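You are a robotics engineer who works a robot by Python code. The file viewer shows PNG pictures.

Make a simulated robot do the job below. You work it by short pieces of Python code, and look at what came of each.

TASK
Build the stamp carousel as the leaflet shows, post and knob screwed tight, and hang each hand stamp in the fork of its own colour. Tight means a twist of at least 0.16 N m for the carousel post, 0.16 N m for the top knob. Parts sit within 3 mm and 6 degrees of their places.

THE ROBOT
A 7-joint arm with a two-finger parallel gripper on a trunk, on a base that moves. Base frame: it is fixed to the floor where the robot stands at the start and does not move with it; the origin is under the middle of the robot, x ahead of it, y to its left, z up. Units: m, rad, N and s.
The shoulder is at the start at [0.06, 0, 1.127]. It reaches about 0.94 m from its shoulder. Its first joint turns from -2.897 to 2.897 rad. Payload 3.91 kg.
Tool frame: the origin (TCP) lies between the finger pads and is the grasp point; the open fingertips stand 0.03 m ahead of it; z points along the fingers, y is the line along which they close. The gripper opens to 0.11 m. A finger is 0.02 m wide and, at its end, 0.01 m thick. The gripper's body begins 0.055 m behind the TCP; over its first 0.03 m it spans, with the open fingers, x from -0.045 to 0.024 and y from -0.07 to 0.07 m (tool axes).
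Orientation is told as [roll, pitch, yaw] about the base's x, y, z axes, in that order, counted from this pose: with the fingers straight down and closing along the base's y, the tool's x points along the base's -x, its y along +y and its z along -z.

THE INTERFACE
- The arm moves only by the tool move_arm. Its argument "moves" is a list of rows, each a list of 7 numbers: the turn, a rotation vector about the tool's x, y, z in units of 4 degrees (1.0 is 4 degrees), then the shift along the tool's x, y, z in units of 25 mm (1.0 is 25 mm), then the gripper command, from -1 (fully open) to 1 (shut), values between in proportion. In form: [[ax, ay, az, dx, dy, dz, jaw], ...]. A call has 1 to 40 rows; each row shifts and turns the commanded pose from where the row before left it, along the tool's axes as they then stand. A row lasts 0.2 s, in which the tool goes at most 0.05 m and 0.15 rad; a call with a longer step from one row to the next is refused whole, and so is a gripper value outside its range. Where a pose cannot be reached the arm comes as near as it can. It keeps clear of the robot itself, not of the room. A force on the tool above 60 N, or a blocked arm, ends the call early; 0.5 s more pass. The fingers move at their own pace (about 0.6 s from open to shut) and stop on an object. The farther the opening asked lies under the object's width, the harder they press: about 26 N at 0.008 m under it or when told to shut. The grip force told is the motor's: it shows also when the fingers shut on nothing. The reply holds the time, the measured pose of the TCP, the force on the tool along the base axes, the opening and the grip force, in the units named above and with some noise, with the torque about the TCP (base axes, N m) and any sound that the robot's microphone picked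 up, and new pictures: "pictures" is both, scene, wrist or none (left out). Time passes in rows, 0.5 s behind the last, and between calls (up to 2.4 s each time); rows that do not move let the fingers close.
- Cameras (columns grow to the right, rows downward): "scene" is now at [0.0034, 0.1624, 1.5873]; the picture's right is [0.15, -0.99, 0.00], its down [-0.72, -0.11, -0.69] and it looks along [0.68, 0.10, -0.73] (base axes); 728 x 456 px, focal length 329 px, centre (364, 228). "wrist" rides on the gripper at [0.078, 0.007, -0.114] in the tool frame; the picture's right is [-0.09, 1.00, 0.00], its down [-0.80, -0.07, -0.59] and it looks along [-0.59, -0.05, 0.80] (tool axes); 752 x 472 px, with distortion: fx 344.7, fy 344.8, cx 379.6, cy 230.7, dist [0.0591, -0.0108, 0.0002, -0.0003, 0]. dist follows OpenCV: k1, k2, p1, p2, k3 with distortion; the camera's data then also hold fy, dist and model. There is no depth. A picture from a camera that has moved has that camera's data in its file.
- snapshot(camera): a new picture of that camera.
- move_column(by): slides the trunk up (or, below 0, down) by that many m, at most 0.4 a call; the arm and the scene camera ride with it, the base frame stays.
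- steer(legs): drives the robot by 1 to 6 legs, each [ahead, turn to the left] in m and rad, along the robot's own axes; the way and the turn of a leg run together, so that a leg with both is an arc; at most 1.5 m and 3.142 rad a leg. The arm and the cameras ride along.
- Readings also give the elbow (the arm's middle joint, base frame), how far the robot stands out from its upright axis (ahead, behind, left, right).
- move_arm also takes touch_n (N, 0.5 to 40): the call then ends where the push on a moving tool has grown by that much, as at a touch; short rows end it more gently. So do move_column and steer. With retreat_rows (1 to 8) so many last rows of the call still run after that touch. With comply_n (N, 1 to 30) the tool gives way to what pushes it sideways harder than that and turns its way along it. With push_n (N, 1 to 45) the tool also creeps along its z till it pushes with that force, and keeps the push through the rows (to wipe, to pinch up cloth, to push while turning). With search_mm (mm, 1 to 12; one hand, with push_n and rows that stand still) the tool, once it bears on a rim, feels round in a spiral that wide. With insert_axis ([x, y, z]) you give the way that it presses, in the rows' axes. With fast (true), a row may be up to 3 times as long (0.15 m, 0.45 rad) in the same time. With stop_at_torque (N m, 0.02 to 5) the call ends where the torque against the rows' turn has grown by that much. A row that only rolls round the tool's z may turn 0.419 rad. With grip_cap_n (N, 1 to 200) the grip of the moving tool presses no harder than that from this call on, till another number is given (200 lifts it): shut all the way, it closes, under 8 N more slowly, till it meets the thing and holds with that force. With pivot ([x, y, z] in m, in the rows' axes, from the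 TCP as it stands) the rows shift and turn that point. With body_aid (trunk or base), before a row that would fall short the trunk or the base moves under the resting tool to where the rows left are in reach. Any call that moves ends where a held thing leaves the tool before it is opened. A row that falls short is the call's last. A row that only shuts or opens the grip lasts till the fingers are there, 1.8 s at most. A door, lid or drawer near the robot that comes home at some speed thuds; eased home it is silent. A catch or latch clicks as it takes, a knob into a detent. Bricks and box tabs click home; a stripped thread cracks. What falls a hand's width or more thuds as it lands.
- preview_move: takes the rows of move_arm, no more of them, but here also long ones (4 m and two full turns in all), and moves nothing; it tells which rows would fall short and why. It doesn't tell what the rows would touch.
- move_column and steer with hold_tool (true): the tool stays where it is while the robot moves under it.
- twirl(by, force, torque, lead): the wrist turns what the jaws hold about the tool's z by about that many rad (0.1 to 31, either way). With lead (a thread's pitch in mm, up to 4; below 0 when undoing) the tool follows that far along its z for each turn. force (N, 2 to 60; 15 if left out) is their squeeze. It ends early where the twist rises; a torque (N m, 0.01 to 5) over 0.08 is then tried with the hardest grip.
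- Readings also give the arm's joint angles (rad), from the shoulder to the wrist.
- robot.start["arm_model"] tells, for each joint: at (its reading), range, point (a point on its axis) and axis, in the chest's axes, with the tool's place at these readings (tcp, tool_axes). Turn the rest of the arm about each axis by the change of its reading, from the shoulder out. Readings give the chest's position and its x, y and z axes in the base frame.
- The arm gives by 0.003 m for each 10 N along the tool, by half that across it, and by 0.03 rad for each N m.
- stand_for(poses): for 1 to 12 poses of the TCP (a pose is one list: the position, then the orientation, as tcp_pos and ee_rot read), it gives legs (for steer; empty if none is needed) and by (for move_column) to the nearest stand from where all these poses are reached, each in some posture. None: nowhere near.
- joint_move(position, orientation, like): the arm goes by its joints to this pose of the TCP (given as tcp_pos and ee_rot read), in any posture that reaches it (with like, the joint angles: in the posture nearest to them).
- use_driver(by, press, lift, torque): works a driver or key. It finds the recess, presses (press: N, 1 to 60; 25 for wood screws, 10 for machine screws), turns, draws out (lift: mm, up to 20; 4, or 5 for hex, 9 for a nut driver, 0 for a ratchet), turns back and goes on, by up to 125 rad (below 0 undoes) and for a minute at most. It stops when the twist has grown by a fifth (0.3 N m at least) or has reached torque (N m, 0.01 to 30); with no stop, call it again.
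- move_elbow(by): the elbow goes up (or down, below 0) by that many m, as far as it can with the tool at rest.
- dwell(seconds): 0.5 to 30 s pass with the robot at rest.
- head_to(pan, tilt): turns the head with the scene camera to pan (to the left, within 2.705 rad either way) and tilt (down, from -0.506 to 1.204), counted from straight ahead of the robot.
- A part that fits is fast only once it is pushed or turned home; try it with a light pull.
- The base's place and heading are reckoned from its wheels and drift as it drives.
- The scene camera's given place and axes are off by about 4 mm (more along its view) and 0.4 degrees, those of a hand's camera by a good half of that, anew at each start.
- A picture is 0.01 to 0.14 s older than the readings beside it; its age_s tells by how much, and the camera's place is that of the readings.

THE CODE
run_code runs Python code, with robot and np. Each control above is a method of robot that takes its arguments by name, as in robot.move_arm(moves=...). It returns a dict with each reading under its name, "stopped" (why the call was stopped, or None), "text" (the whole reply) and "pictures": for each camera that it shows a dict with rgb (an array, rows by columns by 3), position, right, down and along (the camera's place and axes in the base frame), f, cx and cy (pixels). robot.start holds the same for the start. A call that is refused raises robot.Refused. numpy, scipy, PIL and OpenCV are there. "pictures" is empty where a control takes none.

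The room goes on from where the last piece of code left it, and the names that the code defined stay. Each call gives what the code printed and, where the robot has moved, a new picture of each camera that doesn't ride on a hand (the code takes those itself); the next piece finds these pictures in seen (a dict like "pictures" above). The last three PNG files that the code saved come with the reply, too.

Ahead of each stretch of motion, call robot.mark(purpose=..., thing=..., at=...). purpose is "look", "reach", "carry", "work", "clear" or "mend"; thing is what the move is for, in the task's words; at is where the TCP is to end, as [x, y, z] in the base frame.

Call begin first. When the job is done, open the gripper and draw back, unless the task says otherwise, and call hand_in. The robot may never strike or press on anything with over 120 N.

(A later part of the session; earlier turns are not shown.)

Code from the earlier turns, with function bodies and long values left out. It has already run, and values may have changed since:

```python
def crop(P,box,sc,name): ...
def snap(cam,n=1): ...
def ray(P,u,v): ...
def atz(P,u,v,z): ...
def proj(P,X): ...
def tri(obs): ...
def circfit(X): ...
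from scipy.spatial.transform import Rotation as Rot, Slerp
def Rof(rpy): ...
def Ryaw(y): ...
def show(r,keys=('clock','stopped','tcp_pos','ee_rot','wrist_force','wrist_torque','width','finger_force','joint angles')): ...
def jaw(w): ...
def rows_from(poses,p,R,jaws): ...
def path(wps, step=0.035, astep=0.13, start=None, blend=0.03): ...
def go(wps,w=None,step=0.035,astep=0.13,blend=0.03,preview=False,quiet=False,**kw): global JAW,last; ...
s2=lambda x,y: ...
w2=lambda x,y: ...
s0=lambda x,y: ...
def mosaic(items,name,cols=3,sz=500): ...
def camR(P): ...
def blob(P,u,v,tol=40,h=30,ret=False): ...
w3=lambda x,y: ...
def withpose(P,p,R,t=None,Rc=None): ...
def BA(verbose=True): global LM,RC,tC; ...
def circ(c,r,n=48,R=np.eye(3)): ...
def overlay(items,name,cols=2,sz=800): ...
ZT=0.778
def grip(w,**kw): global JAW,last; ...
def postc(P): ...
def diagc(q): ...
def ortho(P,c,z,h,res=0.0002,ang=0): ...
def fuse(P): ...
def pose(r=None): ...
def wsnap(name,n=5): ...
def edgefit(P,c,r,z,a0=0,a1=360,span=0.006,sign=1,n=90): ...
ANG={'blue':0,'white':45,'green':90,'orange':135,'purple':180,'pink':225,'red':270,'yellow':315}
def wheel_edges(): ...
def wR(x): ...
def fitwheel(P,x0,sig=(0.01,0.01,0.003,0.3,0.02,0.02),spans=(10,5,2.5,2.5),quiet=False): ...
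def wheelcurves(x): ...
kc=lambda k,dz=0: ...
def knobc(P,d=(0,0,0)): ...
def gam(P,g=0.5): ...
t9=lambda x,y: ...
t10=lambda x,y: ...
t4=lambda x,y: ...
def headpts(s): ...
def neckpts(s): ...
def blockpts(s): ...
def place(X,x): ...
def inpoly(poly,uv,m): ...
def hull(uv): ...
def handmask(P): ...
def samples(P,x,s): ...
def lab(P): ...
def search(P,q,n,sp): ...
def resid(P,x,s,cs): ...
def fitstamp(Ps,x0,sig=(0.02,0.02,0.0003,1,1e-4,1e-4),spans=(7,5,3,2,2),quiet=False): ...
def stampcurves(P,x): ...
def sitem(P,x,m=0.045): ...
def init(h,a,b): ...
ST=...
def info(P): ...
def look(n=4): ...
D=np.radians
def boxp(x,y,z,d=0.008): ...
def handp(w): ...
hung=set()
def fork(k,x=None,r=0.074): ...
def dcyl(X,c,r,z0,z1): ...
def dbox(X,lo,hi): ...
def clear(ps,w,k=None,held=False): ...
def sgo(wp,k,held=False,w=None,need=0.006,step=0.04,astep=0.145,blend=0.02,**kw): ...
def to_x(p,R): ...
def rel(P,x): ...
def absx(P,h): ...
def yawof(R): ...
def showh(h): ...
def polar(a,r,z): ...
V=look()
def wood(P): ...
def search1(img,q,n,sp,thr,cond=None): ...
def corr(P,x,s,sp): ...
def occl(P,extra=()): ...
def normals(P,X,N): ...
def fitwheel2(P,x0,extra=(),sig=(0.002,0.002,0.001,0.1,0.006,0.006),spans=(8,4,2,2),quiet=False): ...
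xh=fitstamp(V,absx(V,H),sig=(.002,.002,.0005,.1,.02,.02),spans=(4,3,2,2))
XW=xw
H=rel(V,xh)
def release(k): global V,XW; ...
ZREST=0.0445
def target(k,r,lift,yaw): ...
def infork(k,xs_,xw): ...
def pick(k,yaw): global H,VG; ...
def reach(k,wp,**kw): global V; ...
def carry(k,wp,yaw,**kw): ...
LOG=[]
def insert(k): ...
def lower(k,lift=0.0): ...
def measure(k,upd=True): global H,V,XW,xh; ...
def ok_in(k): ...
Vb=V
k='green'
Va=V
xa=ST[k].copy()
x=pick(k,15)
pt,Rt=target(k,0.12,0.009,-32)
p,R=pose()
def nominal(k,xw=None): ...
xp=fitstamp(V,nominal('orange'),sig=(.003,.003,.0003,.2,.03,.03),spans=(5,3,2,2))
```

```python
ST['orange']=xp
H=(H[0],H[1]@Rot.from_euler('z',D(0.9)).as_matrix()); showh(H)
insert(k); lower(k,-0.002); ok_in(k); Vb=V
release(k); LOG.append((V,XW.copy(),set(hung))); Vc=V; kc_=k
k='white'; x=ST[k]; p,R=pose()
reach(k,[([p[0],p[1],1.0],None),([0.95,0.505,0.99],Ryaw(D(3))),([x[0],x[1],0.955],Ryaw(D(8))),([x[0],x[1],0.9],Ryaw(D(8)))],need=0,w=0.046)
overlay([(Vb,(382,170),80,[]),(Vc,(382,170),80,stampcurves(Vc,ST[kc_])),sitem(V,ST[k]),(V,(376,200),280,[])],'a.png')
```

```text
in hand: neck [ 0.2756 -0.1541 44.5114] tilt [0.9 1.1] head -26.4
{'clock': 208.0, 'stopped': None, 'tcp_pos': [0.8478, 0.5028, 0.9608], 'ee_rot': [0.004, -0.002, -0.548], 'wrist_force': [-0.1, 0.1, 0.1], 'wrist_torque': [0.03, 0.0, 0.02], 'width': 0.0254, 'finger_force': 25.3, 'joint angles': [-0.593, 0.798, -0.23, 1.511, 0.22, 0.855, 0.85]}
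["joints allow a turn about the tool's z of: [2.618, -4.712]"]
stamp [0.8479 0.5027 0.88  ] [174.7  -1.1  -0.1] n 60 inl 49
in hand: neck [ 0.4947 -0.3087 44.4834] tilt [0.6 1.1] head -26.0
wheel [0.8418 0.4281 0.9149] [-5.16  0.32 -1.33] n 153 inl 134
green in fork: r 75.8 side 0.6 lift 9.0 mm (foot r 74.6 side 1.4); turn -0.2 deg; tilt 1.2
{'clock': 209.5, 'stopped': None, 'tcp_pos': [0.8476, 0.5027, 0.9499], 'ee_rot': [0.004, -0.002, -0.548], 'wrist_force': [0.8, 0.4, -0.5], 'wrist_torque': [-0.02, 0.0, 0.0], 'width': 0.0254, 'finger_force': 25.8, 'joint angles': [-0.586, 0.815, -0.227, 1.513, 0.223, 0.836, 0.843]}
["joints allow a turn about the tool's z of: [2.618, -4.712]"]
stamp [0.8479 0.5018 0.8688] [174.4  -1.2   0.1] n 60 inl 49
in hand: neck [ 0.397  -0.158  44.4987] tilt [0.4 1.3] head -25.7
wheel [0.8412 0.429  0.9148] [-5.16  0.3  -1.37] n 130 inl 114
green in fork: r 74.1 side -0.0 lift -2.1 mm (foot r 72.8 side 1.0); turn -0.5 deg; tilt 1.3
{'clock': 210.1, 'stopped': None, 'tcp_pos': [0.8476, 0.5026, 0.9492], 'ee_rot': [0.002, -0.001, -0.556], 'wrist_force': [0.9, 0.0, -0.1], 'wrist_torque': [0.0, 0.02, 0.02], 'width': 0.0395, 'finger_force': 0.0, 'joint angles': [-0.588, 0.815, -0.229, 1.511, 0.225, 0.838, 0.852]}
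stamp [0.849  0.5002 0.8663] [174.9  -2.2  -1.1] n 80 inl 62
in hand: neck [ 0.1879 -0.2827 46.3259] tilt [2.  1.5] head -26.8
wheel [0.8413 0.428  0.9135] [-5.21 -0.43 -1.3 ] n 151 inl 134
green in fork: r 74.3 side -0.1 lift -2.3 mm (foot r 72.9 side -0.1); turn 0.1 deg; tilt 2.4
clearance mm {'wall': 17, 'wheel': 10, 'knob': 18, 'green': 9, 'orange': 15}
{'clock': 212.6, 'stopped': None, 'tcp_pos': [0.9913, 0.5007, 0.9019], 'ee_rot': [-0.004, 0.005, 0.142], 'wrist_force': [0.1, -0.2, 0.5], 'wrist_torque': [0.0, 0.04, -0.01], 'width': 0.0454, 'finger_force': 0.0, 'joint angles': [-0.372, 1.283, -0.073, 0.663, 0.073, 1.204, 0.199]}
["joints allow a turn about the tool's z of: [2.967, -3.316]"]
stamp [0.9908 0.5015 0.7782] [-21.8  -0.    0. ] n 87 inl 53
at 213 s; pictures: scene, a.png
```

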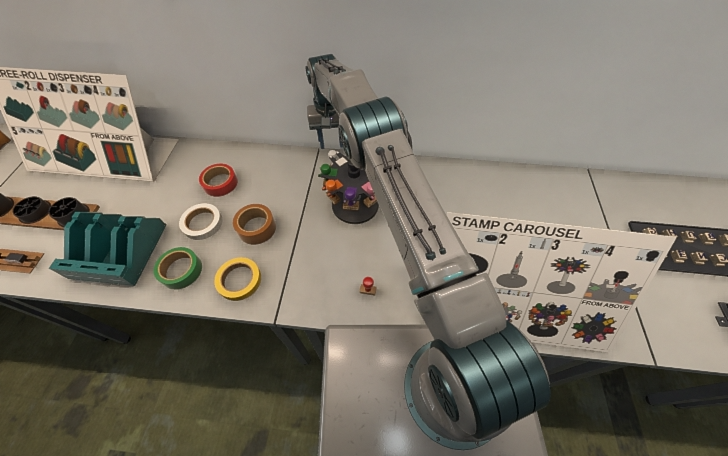

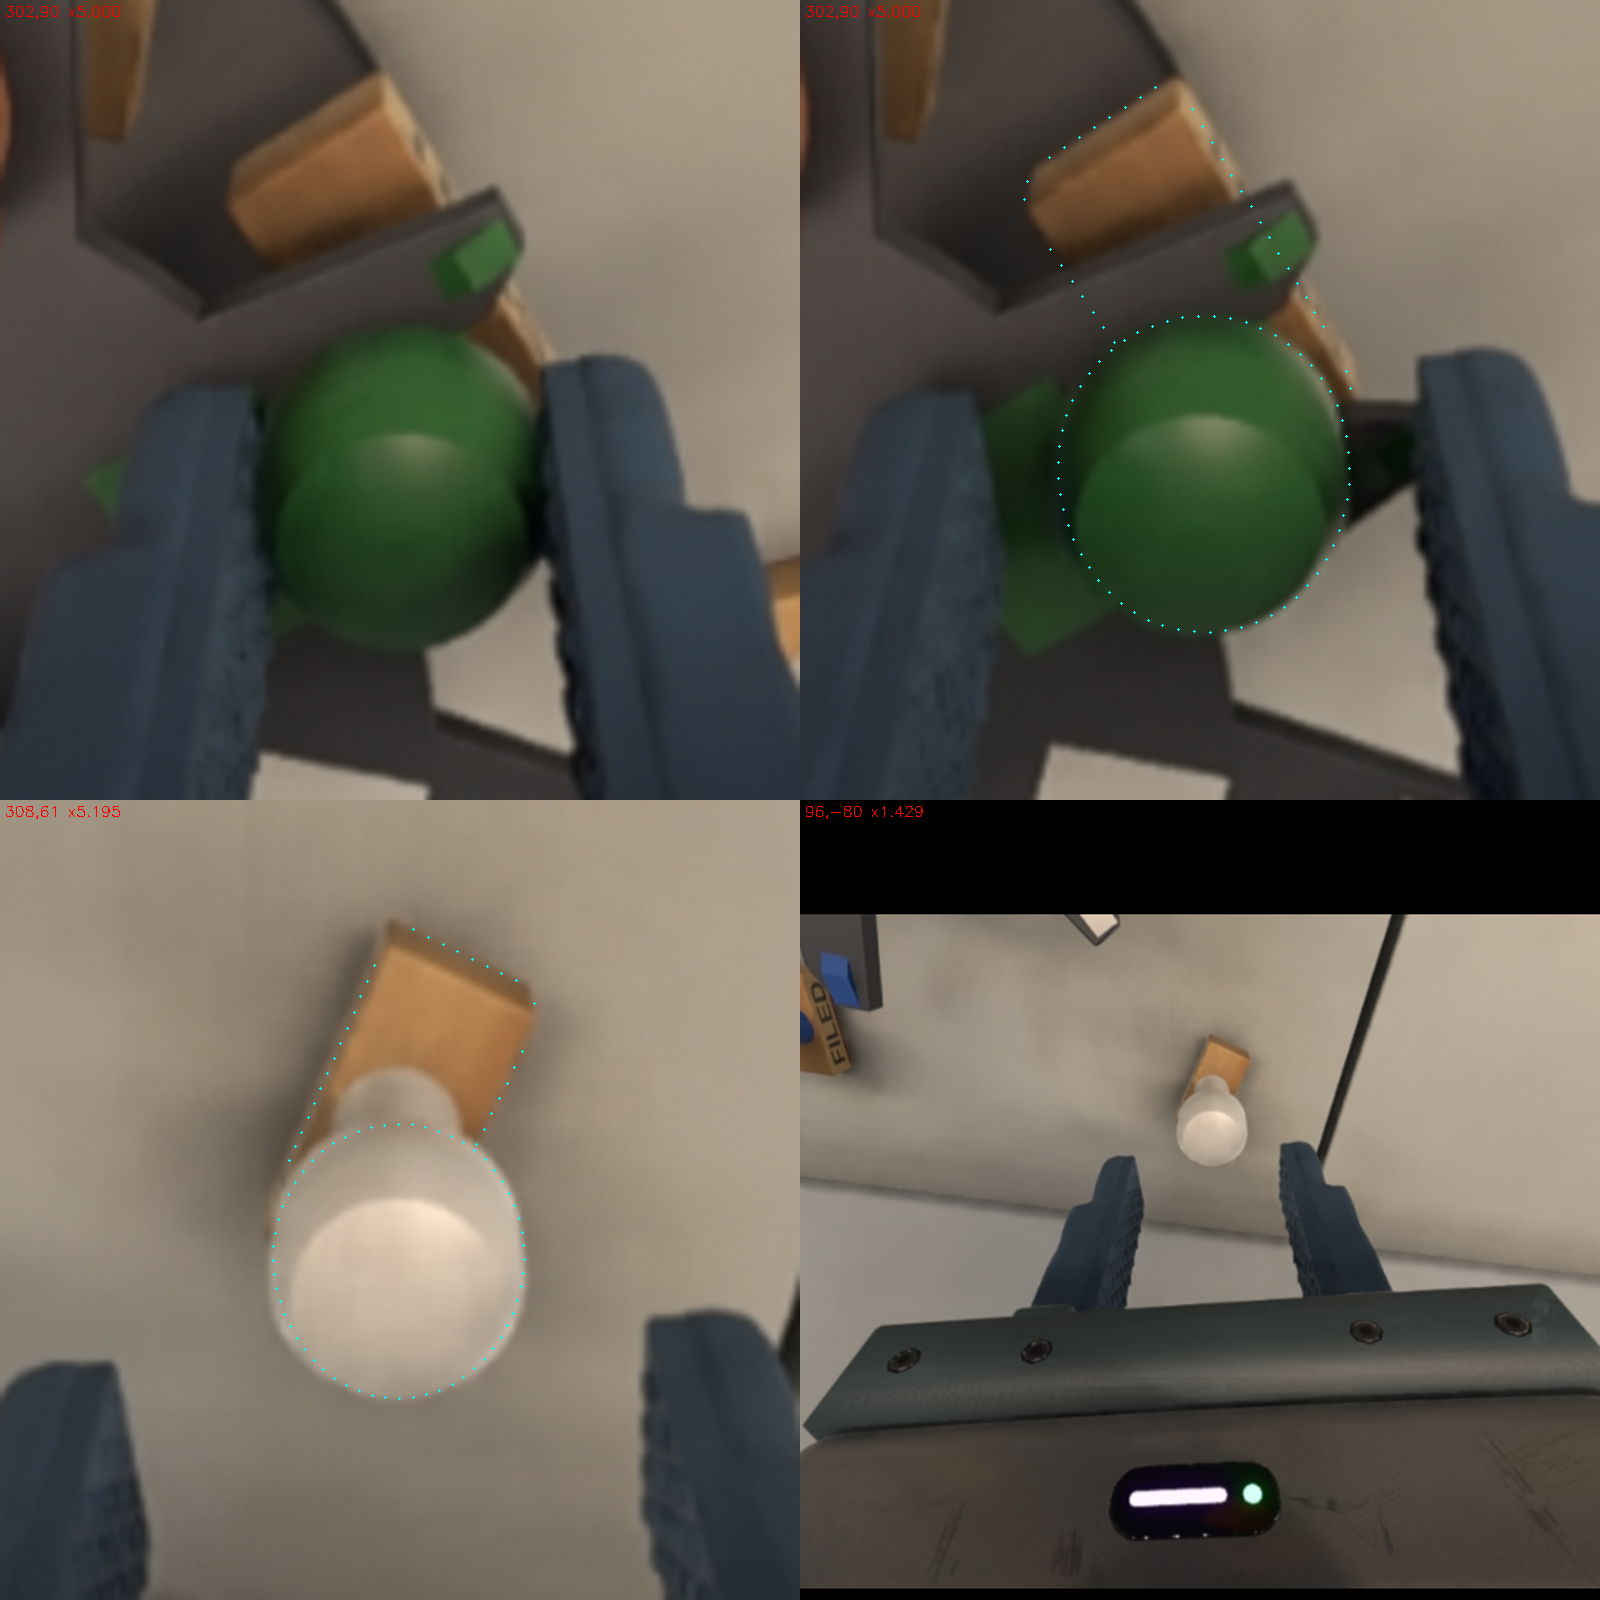

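```python
x=pick(k,8); pt,Rt=target(k,0.12,0.009,-21); print(pt,yawof(Rt)); p,R=pose()
carry(k,[([p[0]-0.003,p[1]+0.002,0.90],None),(polar(33,0.152,0.957),Ryaw(D(-10))),(pt,Rt)],-21,step=0.03)
xp=fitstamp(V,nominal('green'),sig=(.003,.003,.0003,.2,.03,.03),spans=(5,3,2,2)); infork('green',xp,XW)
overlay([sitem(VG,x),sitem(V,xh),(V,(376,150),260,V['wc']),sitem(V,xp)],'b.png')
```

```text
clearance mm {'wall': 17, 'wheel': 32, 'green': 29}
["joints allow a turn about the tool's z of: [2.967, -3.316]"]
stamp [0.9921 0.5015 0.7782] [-21.5   0.   -0. ] n 88 inl 63
in hand: neck [ 0.341  -0.1862 42.3432] tilt [-0.2  0.2] head -150.4
{'clock': 214.1, 'stopped': None, 'tcp_pos': [0.9912, 0.5007, 0.8567], 'ee_rot': [0.003, -0.004, 0.141], 'wrist_force': [-0.2, 1.1, 0.9], 'wrist_torque': [0.01, -0.01, 0.01], 'width': 0.0256, 'finger_force': 26.2, 'joint angles': [-0.37, 1.349, -0.068, 0.654, 0.077, 1.136, 0.199]}
stamp [0.991  0.5008 0.7786] [-20.5  -0.1  -0.3] n 66 inl 51
in hand: neck [ 0.764  -0.0262 42.316 ] tilt [0.1 0.3] head -151.5
[0.9342 0.5045 0.9579] -21.699160556318702
clearance mm {'wall': 18, 'wheel': 10, 'green': 33}
{'clock': 216.0, 'stopped': None, 'tcp_pos': [0.9339, 0.5054, 0.9569], 'ee_rot': [-0.005, 0.003, -0.379], 'wrist_force': [0.0, 0.3, 0.1], 'wrist_torque': [0.0, -0.03, 0.01], 'width': 0.0256, 'finger_force': 26.1, 'joint angles': [-0.483, 1.004, -0.195, 1.089, 0.19, 1.072, 0.679]}
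["joints allow a turn about the tool's z of: [2.618, -4.189]"]
stamp [0.9331 0.5049 0.8787] [-49.5  -0.4   0.3] n 65 inl 54
in hand: neck [ 0.8299 -0.1508 42.3042] tilt [0.2 0.3] head -152.2
wheel [0.8427 0.4278 0.9148] [-5.28 -0.55 -1.24] n 169 inl 159
white in fork: r 119.3 side 1.5 lift 7.2 mm (foot r 118.4 side 2.3); turn 0.8 deg; tilt 0.5
stamp [0.8515 0.5017 0.8683] [175.3  -0.2  -1.4] n 28 inl 23
green in fork: r 74.4 side -0.8 lift -1.5 mm (foot r 74.7 side -0.9); turn 0.6 deg; tilt 1.4
at 216 s; pictures: scene, b.png
```

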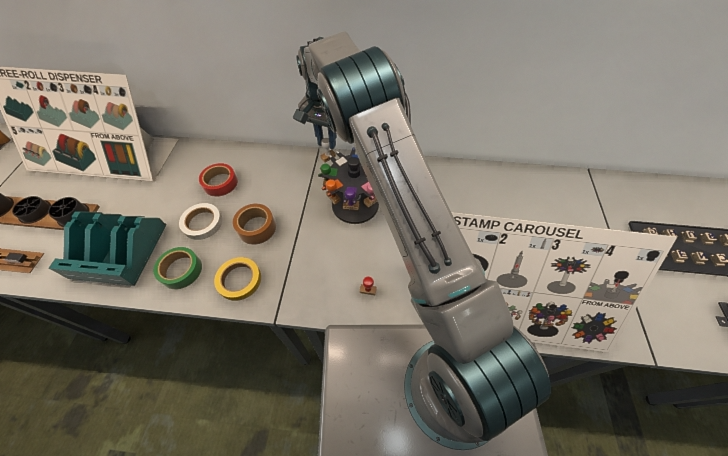

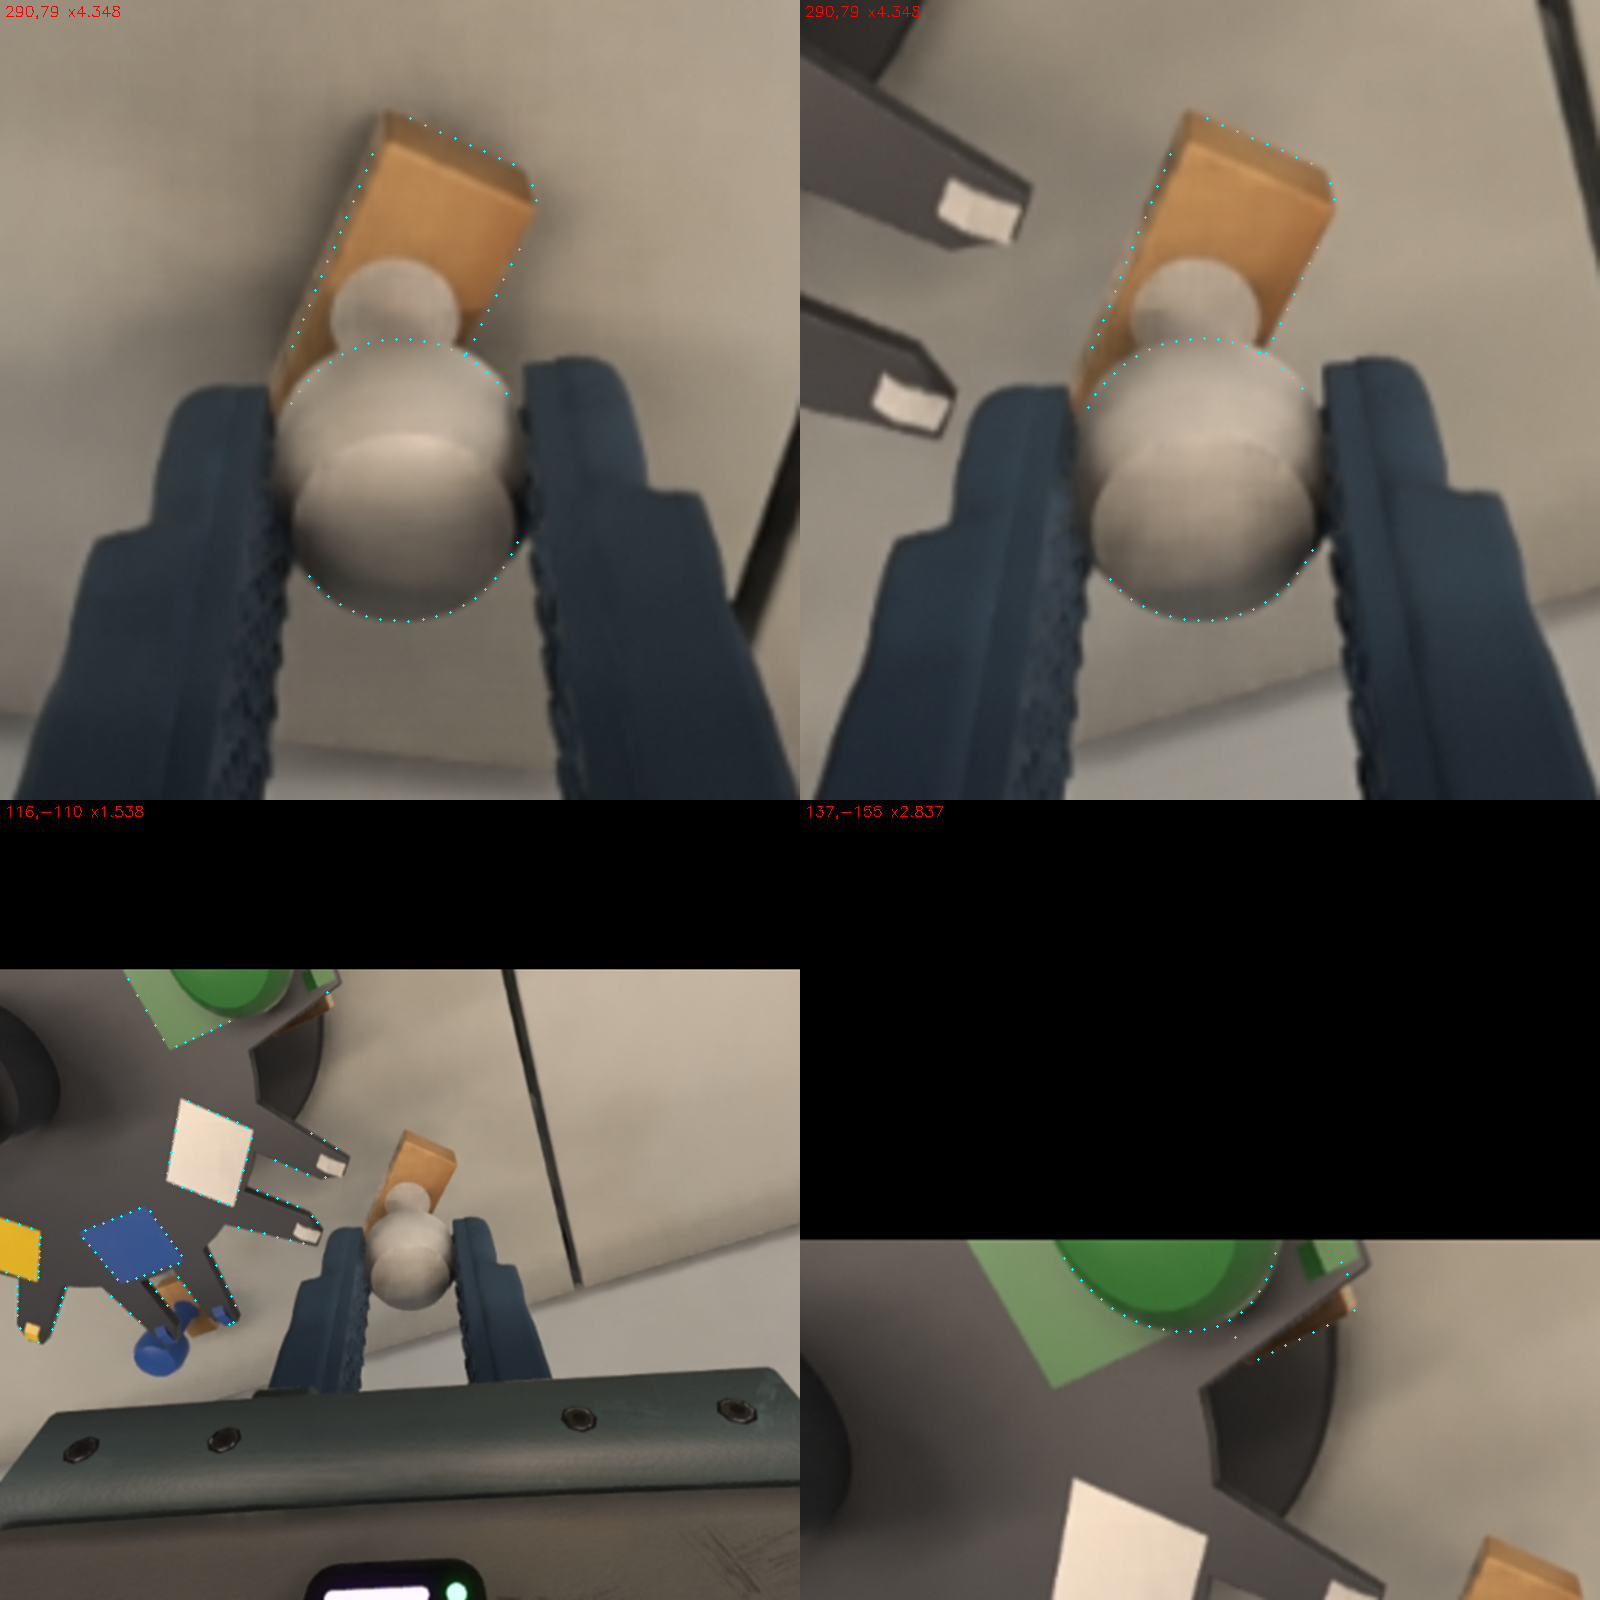

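```python
H=(H[0],H[1]@Rot.from_euler('z',D(-1.2)).as_matrix()); showh(H)
insert(k); lower(k,-0.0003); ok_in(k); Vb=V
release(k); LOG.append((V,XW.copy(),set(hung))); Vc=V; kc_=k
k='blue'; x=ST[k]; p,R=pose()
reach(k,[([p[0],p[1],1.0],None),([0.95,0.39,0.995],Ryaw(D(-20))),([x[0],x[1],0.95],Ryaw(D(-20))),([x[0],x[1],0.9],Ryaw(D(-20)))],need=0,w=0.046)
overlay([(Vb,(382,170),80,[]),(Vc,(382,170),80,stampcurves(Vc,ST[kc_])),sitem(V,ST[k]),(V,(376,200),280,[])],'a.png')
```

```text
in hand: neck [ 0.8299 -0.1508 42.3042] tilt [0.2 0.3] head -151.0
{'clock': 218.4, 'stopped': None, 'tcp_pos': [0.9011, 0.4753, 0.9589], 'ee_rot': [0.003, -0.003, -0.368], 'wrist_force': [0.5, -0.1, -1.1], 'wrist_torque': [0.04, 0.01, 0.01], 'width': 0.0256, 'finger_force': 26.5, 'joint angles': [-0.48, 0.881, -0.195, 1.335, 0.185, 0.939, 0.63]}
["joints allow a turn about the tool's z of: [2.793, -4.363]"]
stamp [0.9001 0.4748 0.8806] [-49.3  -0.5  -0.2] n 50 inl 40
in hand: neck [ 0.9507 -0.1996 42.2822] tilt [0.2 0.5] head -151.8
wheel [0.8424 0.4273 0.9147] [-5.46 -0.81 -1.28] n 179 inl 167
white in fork: r 75.0 side 0.1 lift 9.7 mm (foot r 74.5 side 0.7); turn 1.2 deg; tilt 0.6
{'clock': 219.8, 'stopped': None, 'tcp_pos': [0.9001, 0.4749, 0.9495], 'ee_rot': [0.001, -0.001, -0.376], 'wrist_force': [-0.3, 0.0, 0.0], 'wrist_torque': [0.03, 0.01, -0.03], 'width': 0.0256, 'finger_force': 26.3, 'joint angles': [-0.48, 0.895, -0.194, 1.339, 0.188, 0.925, 0.637]}
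["joints allow a turn about the tool's z of: [2.793, -4.363]"]
stamp [0.8997 0.4745 0.8706] [-49.7  -0.6  -0.1] n 52 inl 38
in hand: neck [ 0.9167 -0.1214 42.2845] tilt [0.2 0.6] head -151.9
wheel [0.8423 0.4269 0.9141] [-5.48 -0.75 -1.3 ] n 172 inl 159
white in fork: r 74.8 side 0.6 lift 0.4 mm (foot r 74.1 side 1.3); turn 0.8 deg; tilt 0.6
{'clock': 220.4, 'stopped': None, 'tcp_pos': [0.9003, 0.475, 0.9494], 'ee_rot': [0.001, -0.001, -0.376], 'wrist_force': [0.2, -0.3, 0.0], 'wrist_torque': [-0.01, 0.01, 0.02], 'width': 0.0406, 'finger_force': 0.0, 'joint angles': [-0.48, 0.897, -0.194, 1.337, 0.188, 0.925, 0.637]}
stamp [0.9001 0.4735 0.8703] [-50.5  -2.1  -1.6] n 72 inl 55
in hand: neck [ 1.6064 -0.5068 42.5309] tilt [2.2 1.4] head -151.1
wheel [0.8423 0.4269 0.9143] [-5.55 -1.21 -0.81] n 168 inl 157
white in fork: r 74.3 side 1.3 lift 0.7 mm (foot r 74.4 side 0.4); turn 0.0 deg; tilt 2.6
clearance mm {'wall': 17, 'wheel': 10, 'knob': 20, 'white': 8, 'green': 36}
{'clock': 222.6, 'stopped': None, 'tcp_pos': [0.9742, 0.3263, 0.8997], 'ee_rot': [-0.001, 0.006, -0.349], 'wrist_force': [-0.1, 0.0, -1.1], 'wrist_torque': [0.01, -0.02, -0.01], 'width': 0.0453, 'finger_force': 0.1, 'joint angles': [-0.194, 1.065, -0.171, 1.141, 0.185, 0.955, 0.367]}
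["joints allow a turn about the tool's z of: [2.967, -3.84]"]
stamp [0.9737 0.327  0.7781] [-3.8  0.   0. ] n 89 inl 72
at 223 s; pictures: scene, a.png
```

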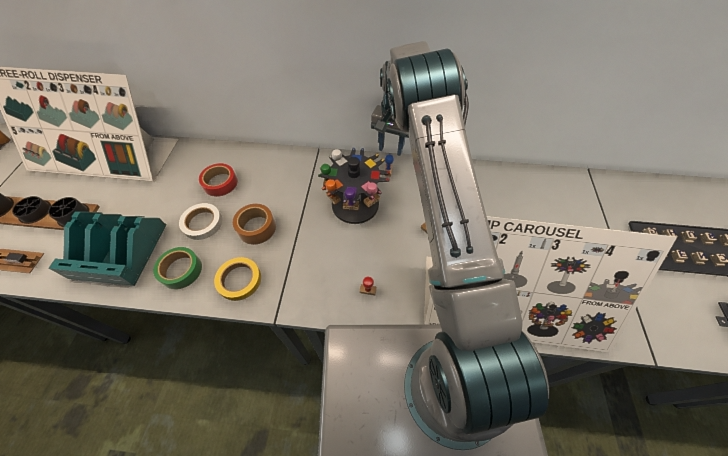

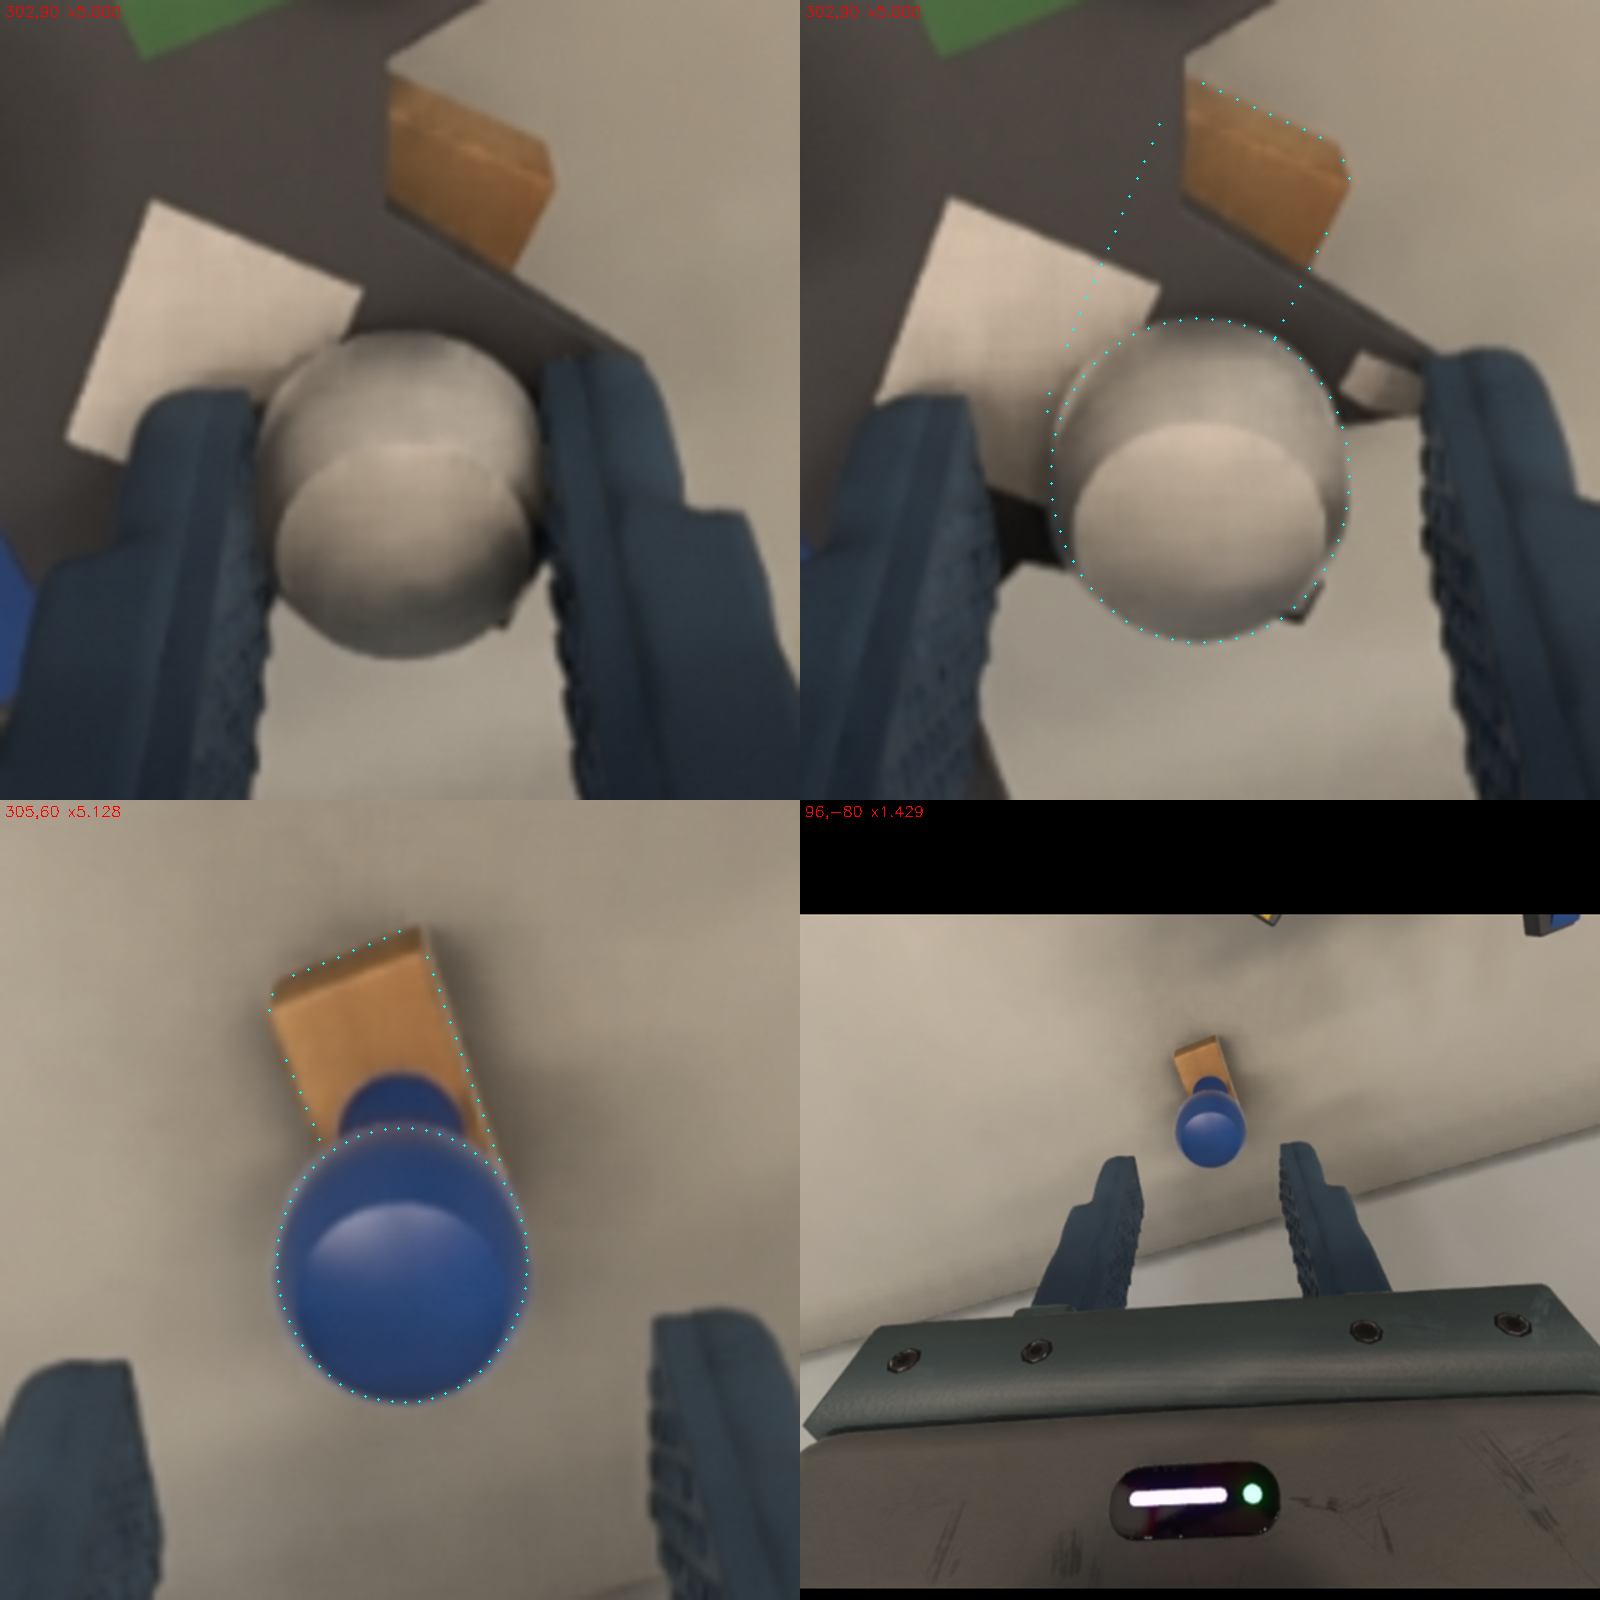

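```python
ZG=ZT+0.080
x=pick(k,-20); pt,Rt=target(k,0.116,0.009,69); print(pt,yawof(Rt)); p,R=pose()
carry(k,[([p[0]-0.003,p[1]+0.002,0.90],None),(polar(-36,0.135,0.957),Ryaw(D(-5))),(polar(-22,0.12,0.96),Ryaw(D(35))),(pt,Rt)],69,step=0.03,need=0.005)
overlay([sitem(VG,x),sitem(V,xh),(V,(376,150),260,V['wc'])],'b.png',cols=3,sz=620)
```

```text
clearance mm {'wall': 17, 'wheel': 31, 'knob': 38}
["joints allow a turn about the tool's z of: [2.967, -3.84]"]
stamp [0.9739 0.3256 0.7779] [-3.8 -0.   0. ] n 93 inl 70
in hand: neck [-0.5099 -0.7003 43.4243] tilt [-0.3  0.1] head 163.8
{'clock': 224.2, 'stopped': None, 'tcp_pos': [0.9721, 0.3284, 0.8586], 'ee_rot': [0.001, -0.005, -0.349], 'wrist_force': [-0.4, -0.4, -0.1], 'wrist_torque': [0.02, -0.03, 0.02], 'width': 0.0255, 'finger_force': 26.6, 'joint angles': [-0.194, 1.126, -0.162, 1.143, 0.19, 0.883, 0.367]}
stamp [0.9733 0.3266 0.7786] [-4.9 -0.8 -0.3] n 72 inl 61
in hand: neck [-0.1623 -0.3267 43.4259] tilt [0.3 0.8] head 164.9
[0.9574 0.4157 0.9601] 69.31768726986215
clearance mm {'wall': 19, 'wheel': 8, 'knob': 36, 'white': 38}
{'clock': 227.4, 'stopped': None, 'tcp_pos': [0.9571, 0.4144, 0.9622], 'ee_rot': [0.001, 0.004, 1.208], 'wrist_force': [-0.7, -0.4, -0.3], 'wrist_torque': [-0.02, 0.03, -0.01], 'width': 0.0255, 'finger_force': 26.2, 'joint angles': [-0.157, 0.974, 0.173, 1.134, -0.168, 1.051, -0.853]}
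["joints allow a turn about the tool's z of: [4.363, -2.443]"]
stamp [0.958  0.4146 0.8821] [84.   0.  -0.9] n 72 inl 69
in hand: neck [-0.1558 -0.2566 43.4189] tilt [0.6 0.9] head 165.3
wheel [0.8414 0.429  0.9146] [-5.48 -1.72 -0.86] n 127 inl 118
blue in fork: r 116.9 side -3.6 lift 9.7 mm (foot r 116.8 side -2.2); turn -0.5 deg; tilt 0.9
at 227 s; pictures: scene, b.png
```

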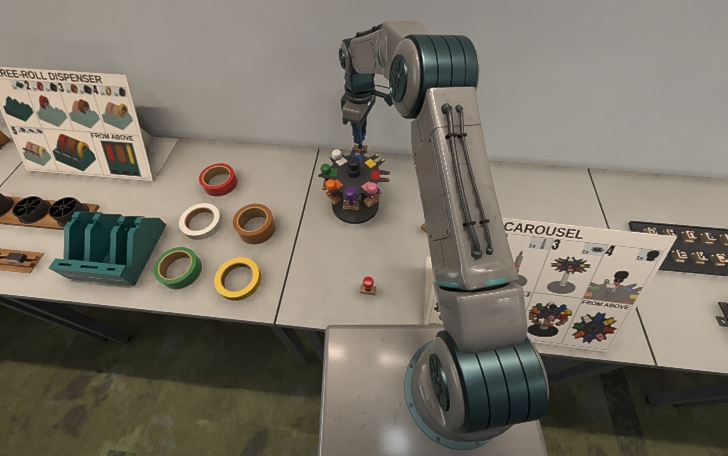

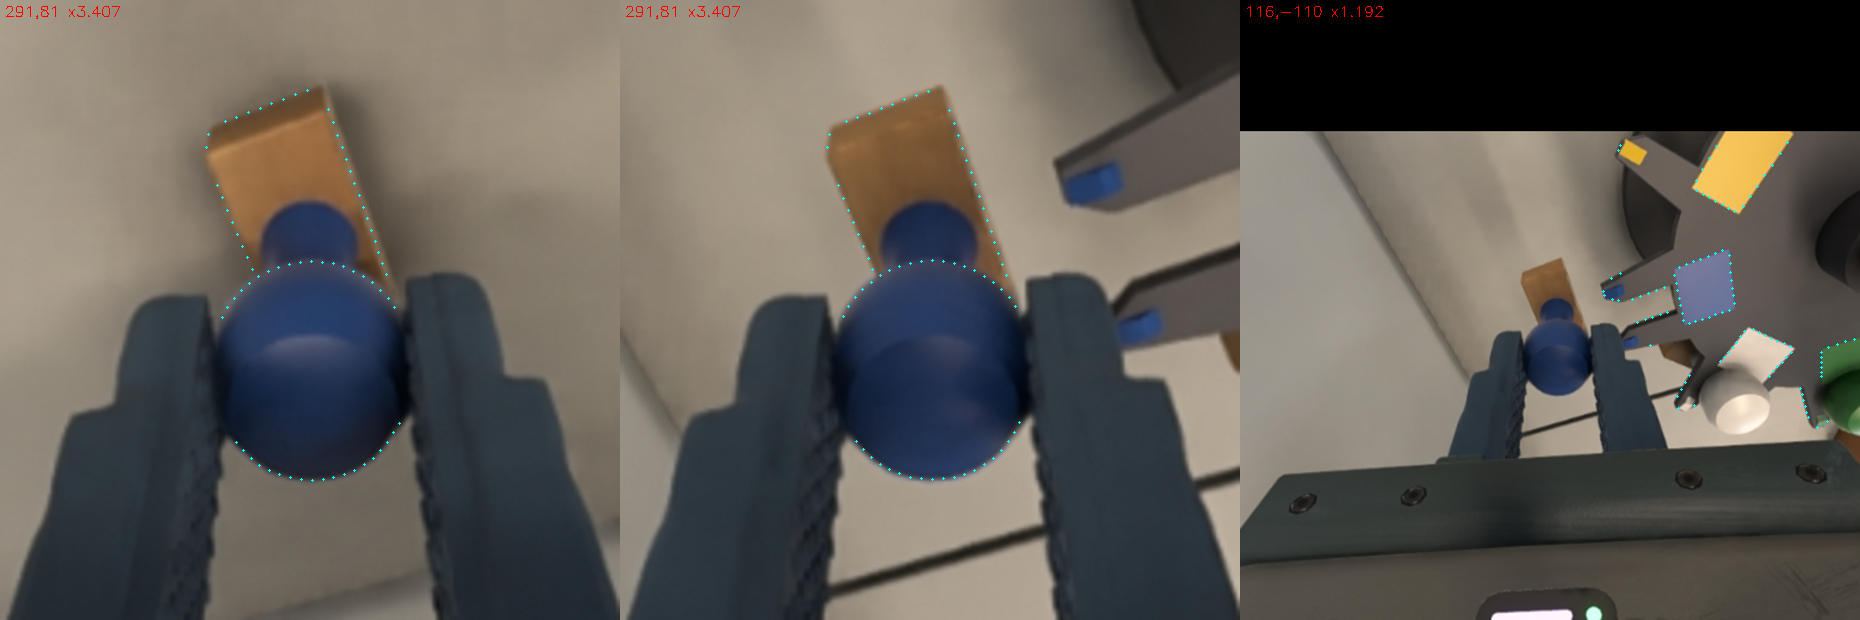

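```python
H=(H[0],H[1]@Rot.from_euler('z',D(0.8)).as_matrix()); showh(H)
insert(k); lower(k,-0.001); ok_in(k); Vb=V
release(k); LOG.append((V,XW.copy(),set(hung))); Vc=V; kc_=k
k='yellow'; x=ST[k]; p,R=pose()
reach(k,[([p[0],p[1],1.0],None),([0.84,0.30,0.995],Ryaw(D(62))),([x[0]+0.005,x[1]+0.005,0.94],Ryaw(D(55))),([x[0],x[1],0.9],Ryaw(D(55)))],need=0,w=0.046)
overlay([(Vb,(382,170),80,[]),(Vc,(382,170),80,stampcurves(Vc,ST[kc_])),sitem(V,ST[k]),(V,(376,200),280,[])],'a.png')
```

```text
in hand: neck [-0.1558 -0.2566 43.4189] tilt [0.6 0.9] head 164.5
{'clock': 229.7, 'stopped': None, 'tcp_pos': [0.9163, 0.4217, 0.9587], 'ee_rot': [0.001, -0.006, 1.206], 'wrist_force': [-0.3, 0.1, -0.1], 'wrist_torque': [0.0, -0.03, -0.03], 'width': 0.0255, 'finger_force': 26.2, 'joint angles': [-0.166, 0.874, 0.178, 1.347, -0.162, 0.932, -0.813]}
["joints allow a turn about the tool's z of: [4.538, -2.618]"]
stamp [0.917  0.4233 0.879 ] [83.8  0.6 -1.1] n 54 inl 50
in hand: neck [-0.1336 -0.2407 43.4032] tilt [0.6 0.9] head 165.3
wheel [0.8414 0.4296 0.9146] [-5.36 -1.86 -1.08] n 142 inl 137
blue in fork: r 75.2 side -0.0 lift 7.3 mm (foot r 75.1 side 1.9); turn -0.8 deg; tilt 1.3
{'clock': 231.2, 'stopped': None, 'tcp_pos': [0.9144, 0.4221, 0.9502], 'ee_rot': [0.001, 0.003, 1.206], 'wrist_force': [0.2, -0.1, 0.2], 'wrist_torque': [-0.04, 0.01, -0.01], 'width': 0.0255, 'finger_force': 26.2, 'joint angles': [-0.171, 0.883, 0.171, 1.354, -0.169, 0.92, -0.806]}
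["joints allow a turn about the tool's z of: [4.538, -2.618]"]
stamp [0.9154 0.422  0.8711] [83.4  0.2 -0.9] n 49 inl 46
in hand: neck [-0.1436 -0.295  43.4048] tilt [0.6 0.8] head 165.7
wheel [0.8415 0.4295 0.9147] [-5.23 -1.78 -0.98] n 137 inl 132
blue in fork: r 73.7 side -1.0 lift -0.7 mm (foot r 73.4 side 0.5); turn -1.3 deg; tilt 0.9
{'clock': 231.7, 'stopped': None, 'tcp_pos': [0.9145, 0.4222, 0.9505], 'ee_rot': [0.001, 0.003, 1.206], 'wrist_force': [0.5, -0.3, -1.3], 'wrist_torque': [0.0, -0.01, -0.02], 'width': 0.0406, 'finger_force': 0.0, 'joint angles': [-0.171, 0.883, 0.171, 1.353, -0.169, 0.92, -0.806]}
stamp [0.9149 0.4217 0.8702] [82.9  0.9 -0.7] n 69 inl 58
in hand: neck [ 0.8605 -0.1259 44.6294] tilt [1.3 0.4] head 166.3
wheel [0.8415 0.4292 0.9146] [-5.29 -0.61 -0.02] n 132 inl 127
blue in fork: r 73.3 side -1.6 lift -0.0 mm (foot r 73.7 side -0.3); turn -1.8 deg; tilt 1.2
clearance mm {'wheel': 13, 'knob': 15, 'leaflet': 21, 'white': 21, 'blue': 9}
{'clock': 234.1, 'stopped': None, 'tcp_pos': [0.7504, 0.2232, 0.8992], 'ee_rot': [-0.002, -0.004, 0.962], 'wrist_force': [0.9, 0.5, -0.5], 'wrist_torque': [-0.02, -0.04, -0.02], 'width': 0.0454, 'finger_force': 0.1, 'joint angles': [0.136, 0.63, 0.077, 2.114, -0.113, 0.396, -0.915]}
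["joints allow a turn about the tool's z of: [5.061, -2.967]"]
stamp [0.7524 0.2223 0.7782] [-138.8   -0.    -0. ] n 88 inl 62
at 234 s; pictures: scene, a.png
```

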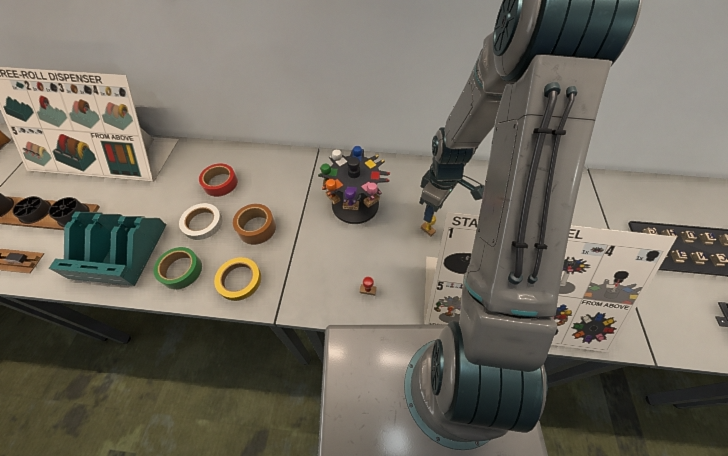

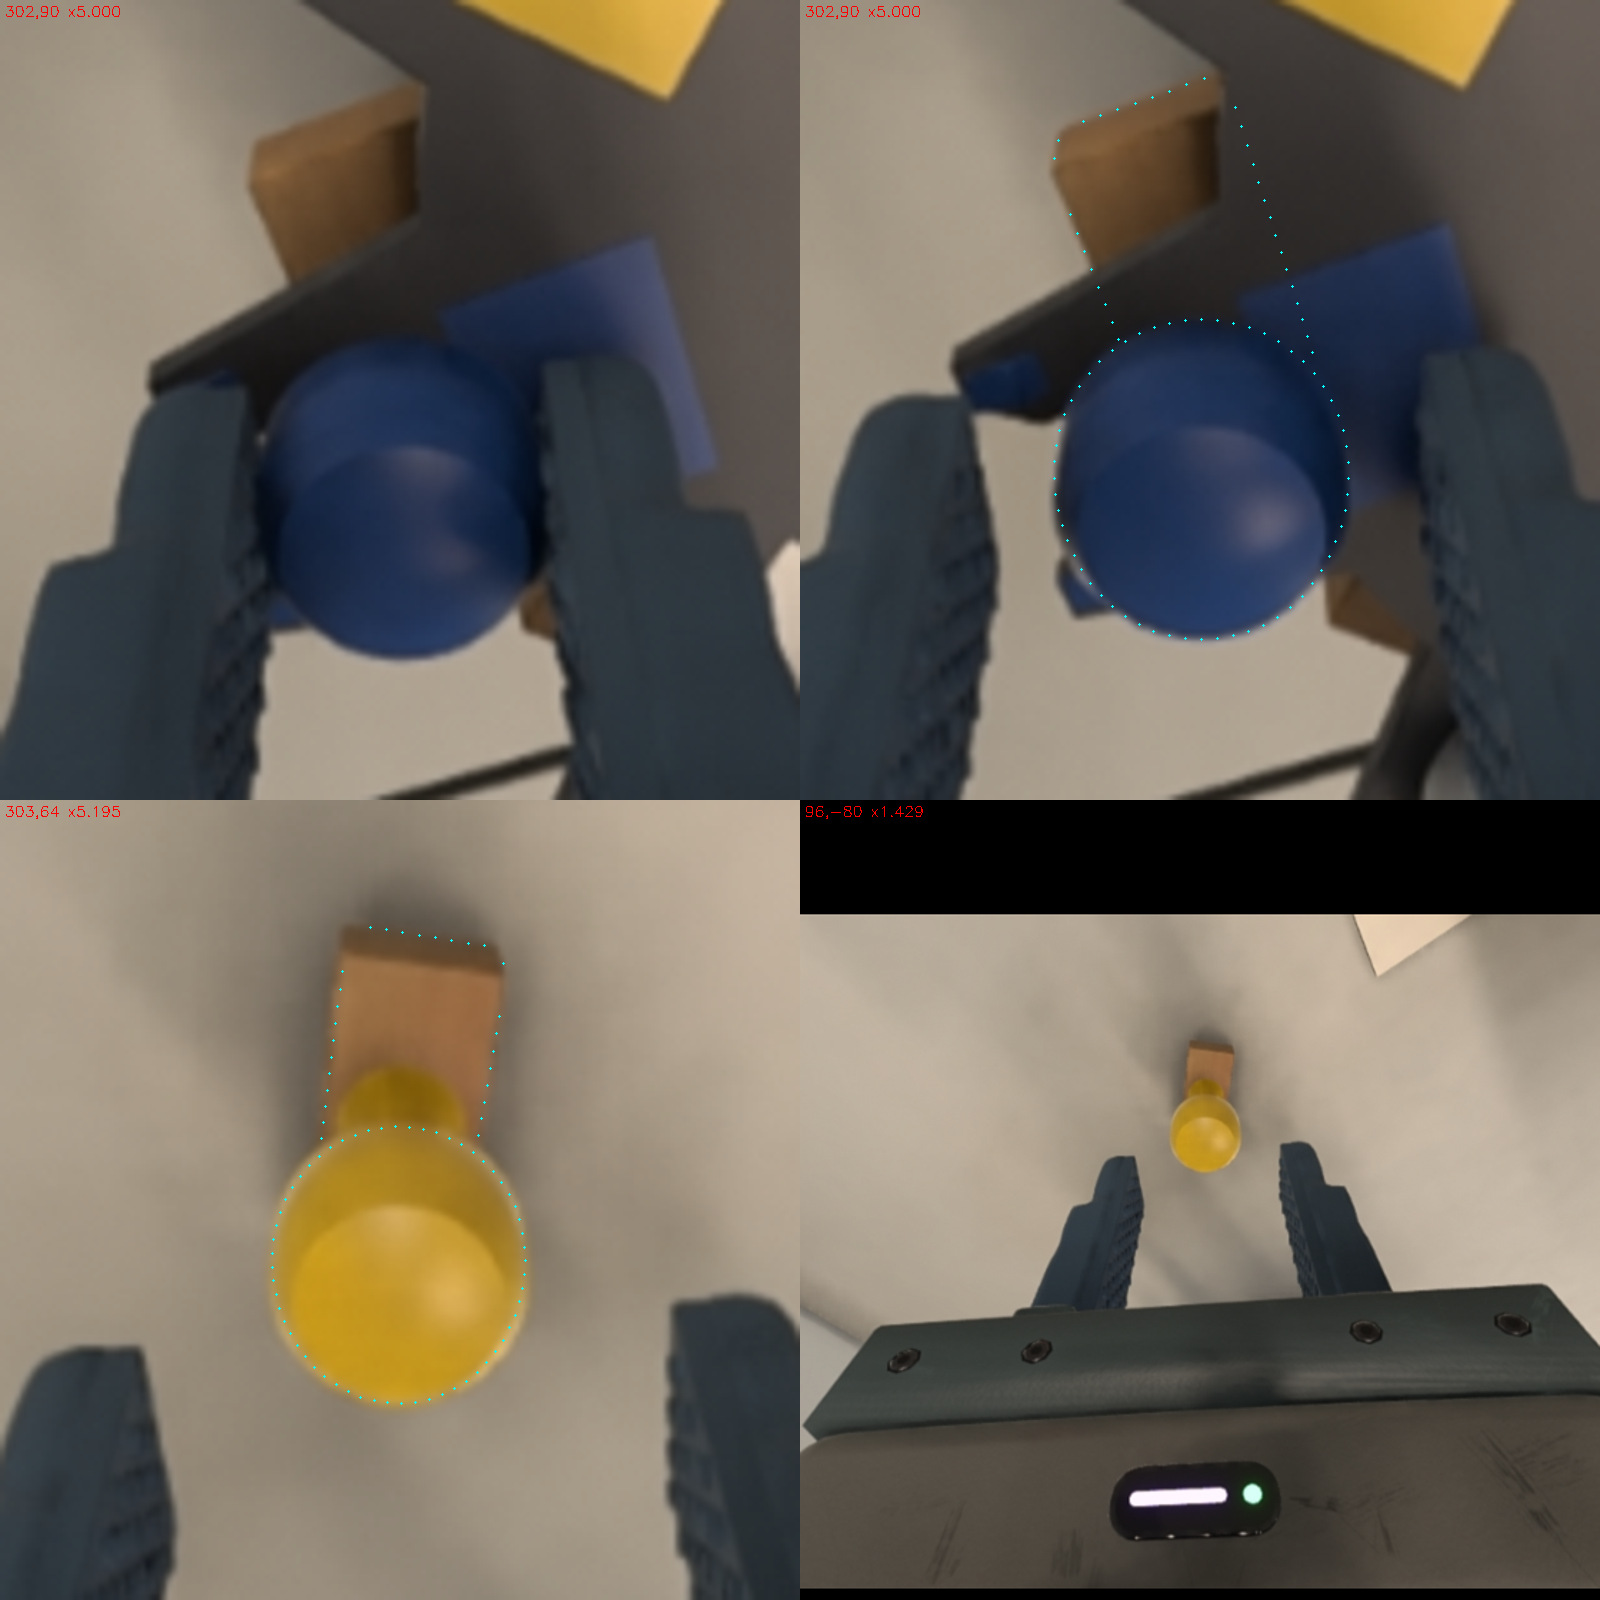

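```python
x=pick(k,55); pt,Rt=target(k,0.12,0.009,53); print(pt,yawof(Rt)); p,R=pose()
carry(k,[([p[0]+0.006,p[1]+0.002,0.895],None),([0.83,0.255,0.95],Ryaw(D(54))),(polar(-60,0.142,0.96),Rt),(pt,Rt)],53)
overlay([sitem(VG,x),sitem(V,xh),(V,(420,180),260,V['wc'])],'b.png',cols=3,sz=620)
```

```text
clearance mm {'leaflet': 21}
["joints allow a turn about the tool's z of: [5.061, -2.967]"]
stamp [0.7517 0.2217 0.7783] [-138.5   -0.    -0. ] n 92 inl 58
in hand: neck [ 0.2144 -0.9135 44.536 ] tilt [0.1 0.2] head 13.2
{'clock': 235.7, 'stopped': None, 'tcp_pos': [0.7508, 0.2215, 0.8592], 'ee_rot': [0.003, 0.002, 0.954], 'wrist_force': [0.3, -0.2, -0.4], 'wrist_torque': [0.02, 0.03, 0.0], 'width': 0.0257, 'finger_force': 26.6, 'joint angles': [0.12, 0.733, 0.059, 2.089, -0.122, 0.328, -0.897]}
stamp [0.7519 0.2217 0.7782] [-138.6   -0.5   -0.8] n 71 inl 51
in hand: neck [ 0.2202 -0.5355 44.4558] tilt [0.1 1.1] head 13.3
[0.9179 0.3374 0.9605] 53.01888454646628
clearance mm {'wheel': 9, 'leaflet': 23}
{'clock': 237.7, 'stopped': None, 'tcp_pos': [0.9188, 0.3384, 0.9595], 'ee_rot': [-0.002, 0.002, 0.932], 'wrist_force': [-0.3, -0.2, -0.2], 'wrist_torque': [-0.01, 0.01, -0.03], 'width': 0.0257, 'finger_force': 25.7, 'joint angles': [-0.077, 0.829, 0.096, 1.426, -0.093, 0.892, -0.716]}
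["joints allow a turn about the tool's z of: [4.363, -2.793]"]
stamp [0.9199 0.3369 0.8784] [-138.9   -0.6   -1.1] n 70 inl 66
in hand: neck [ 0.2496 -0.3663 44.434 ] tilt [0.3 1.2] head 12.3
wheel [0.8422 0.4288 0.9121] [-5.2  -0.41  0.12] n 127 inl 124
yellow in fork: r 119.4 side 0.5 lift 10.2 mm (foot r 120.2 side 1.1); turn 1.3 deg; tilt 1.3
at 238 s; pictures: scene, b.png
```

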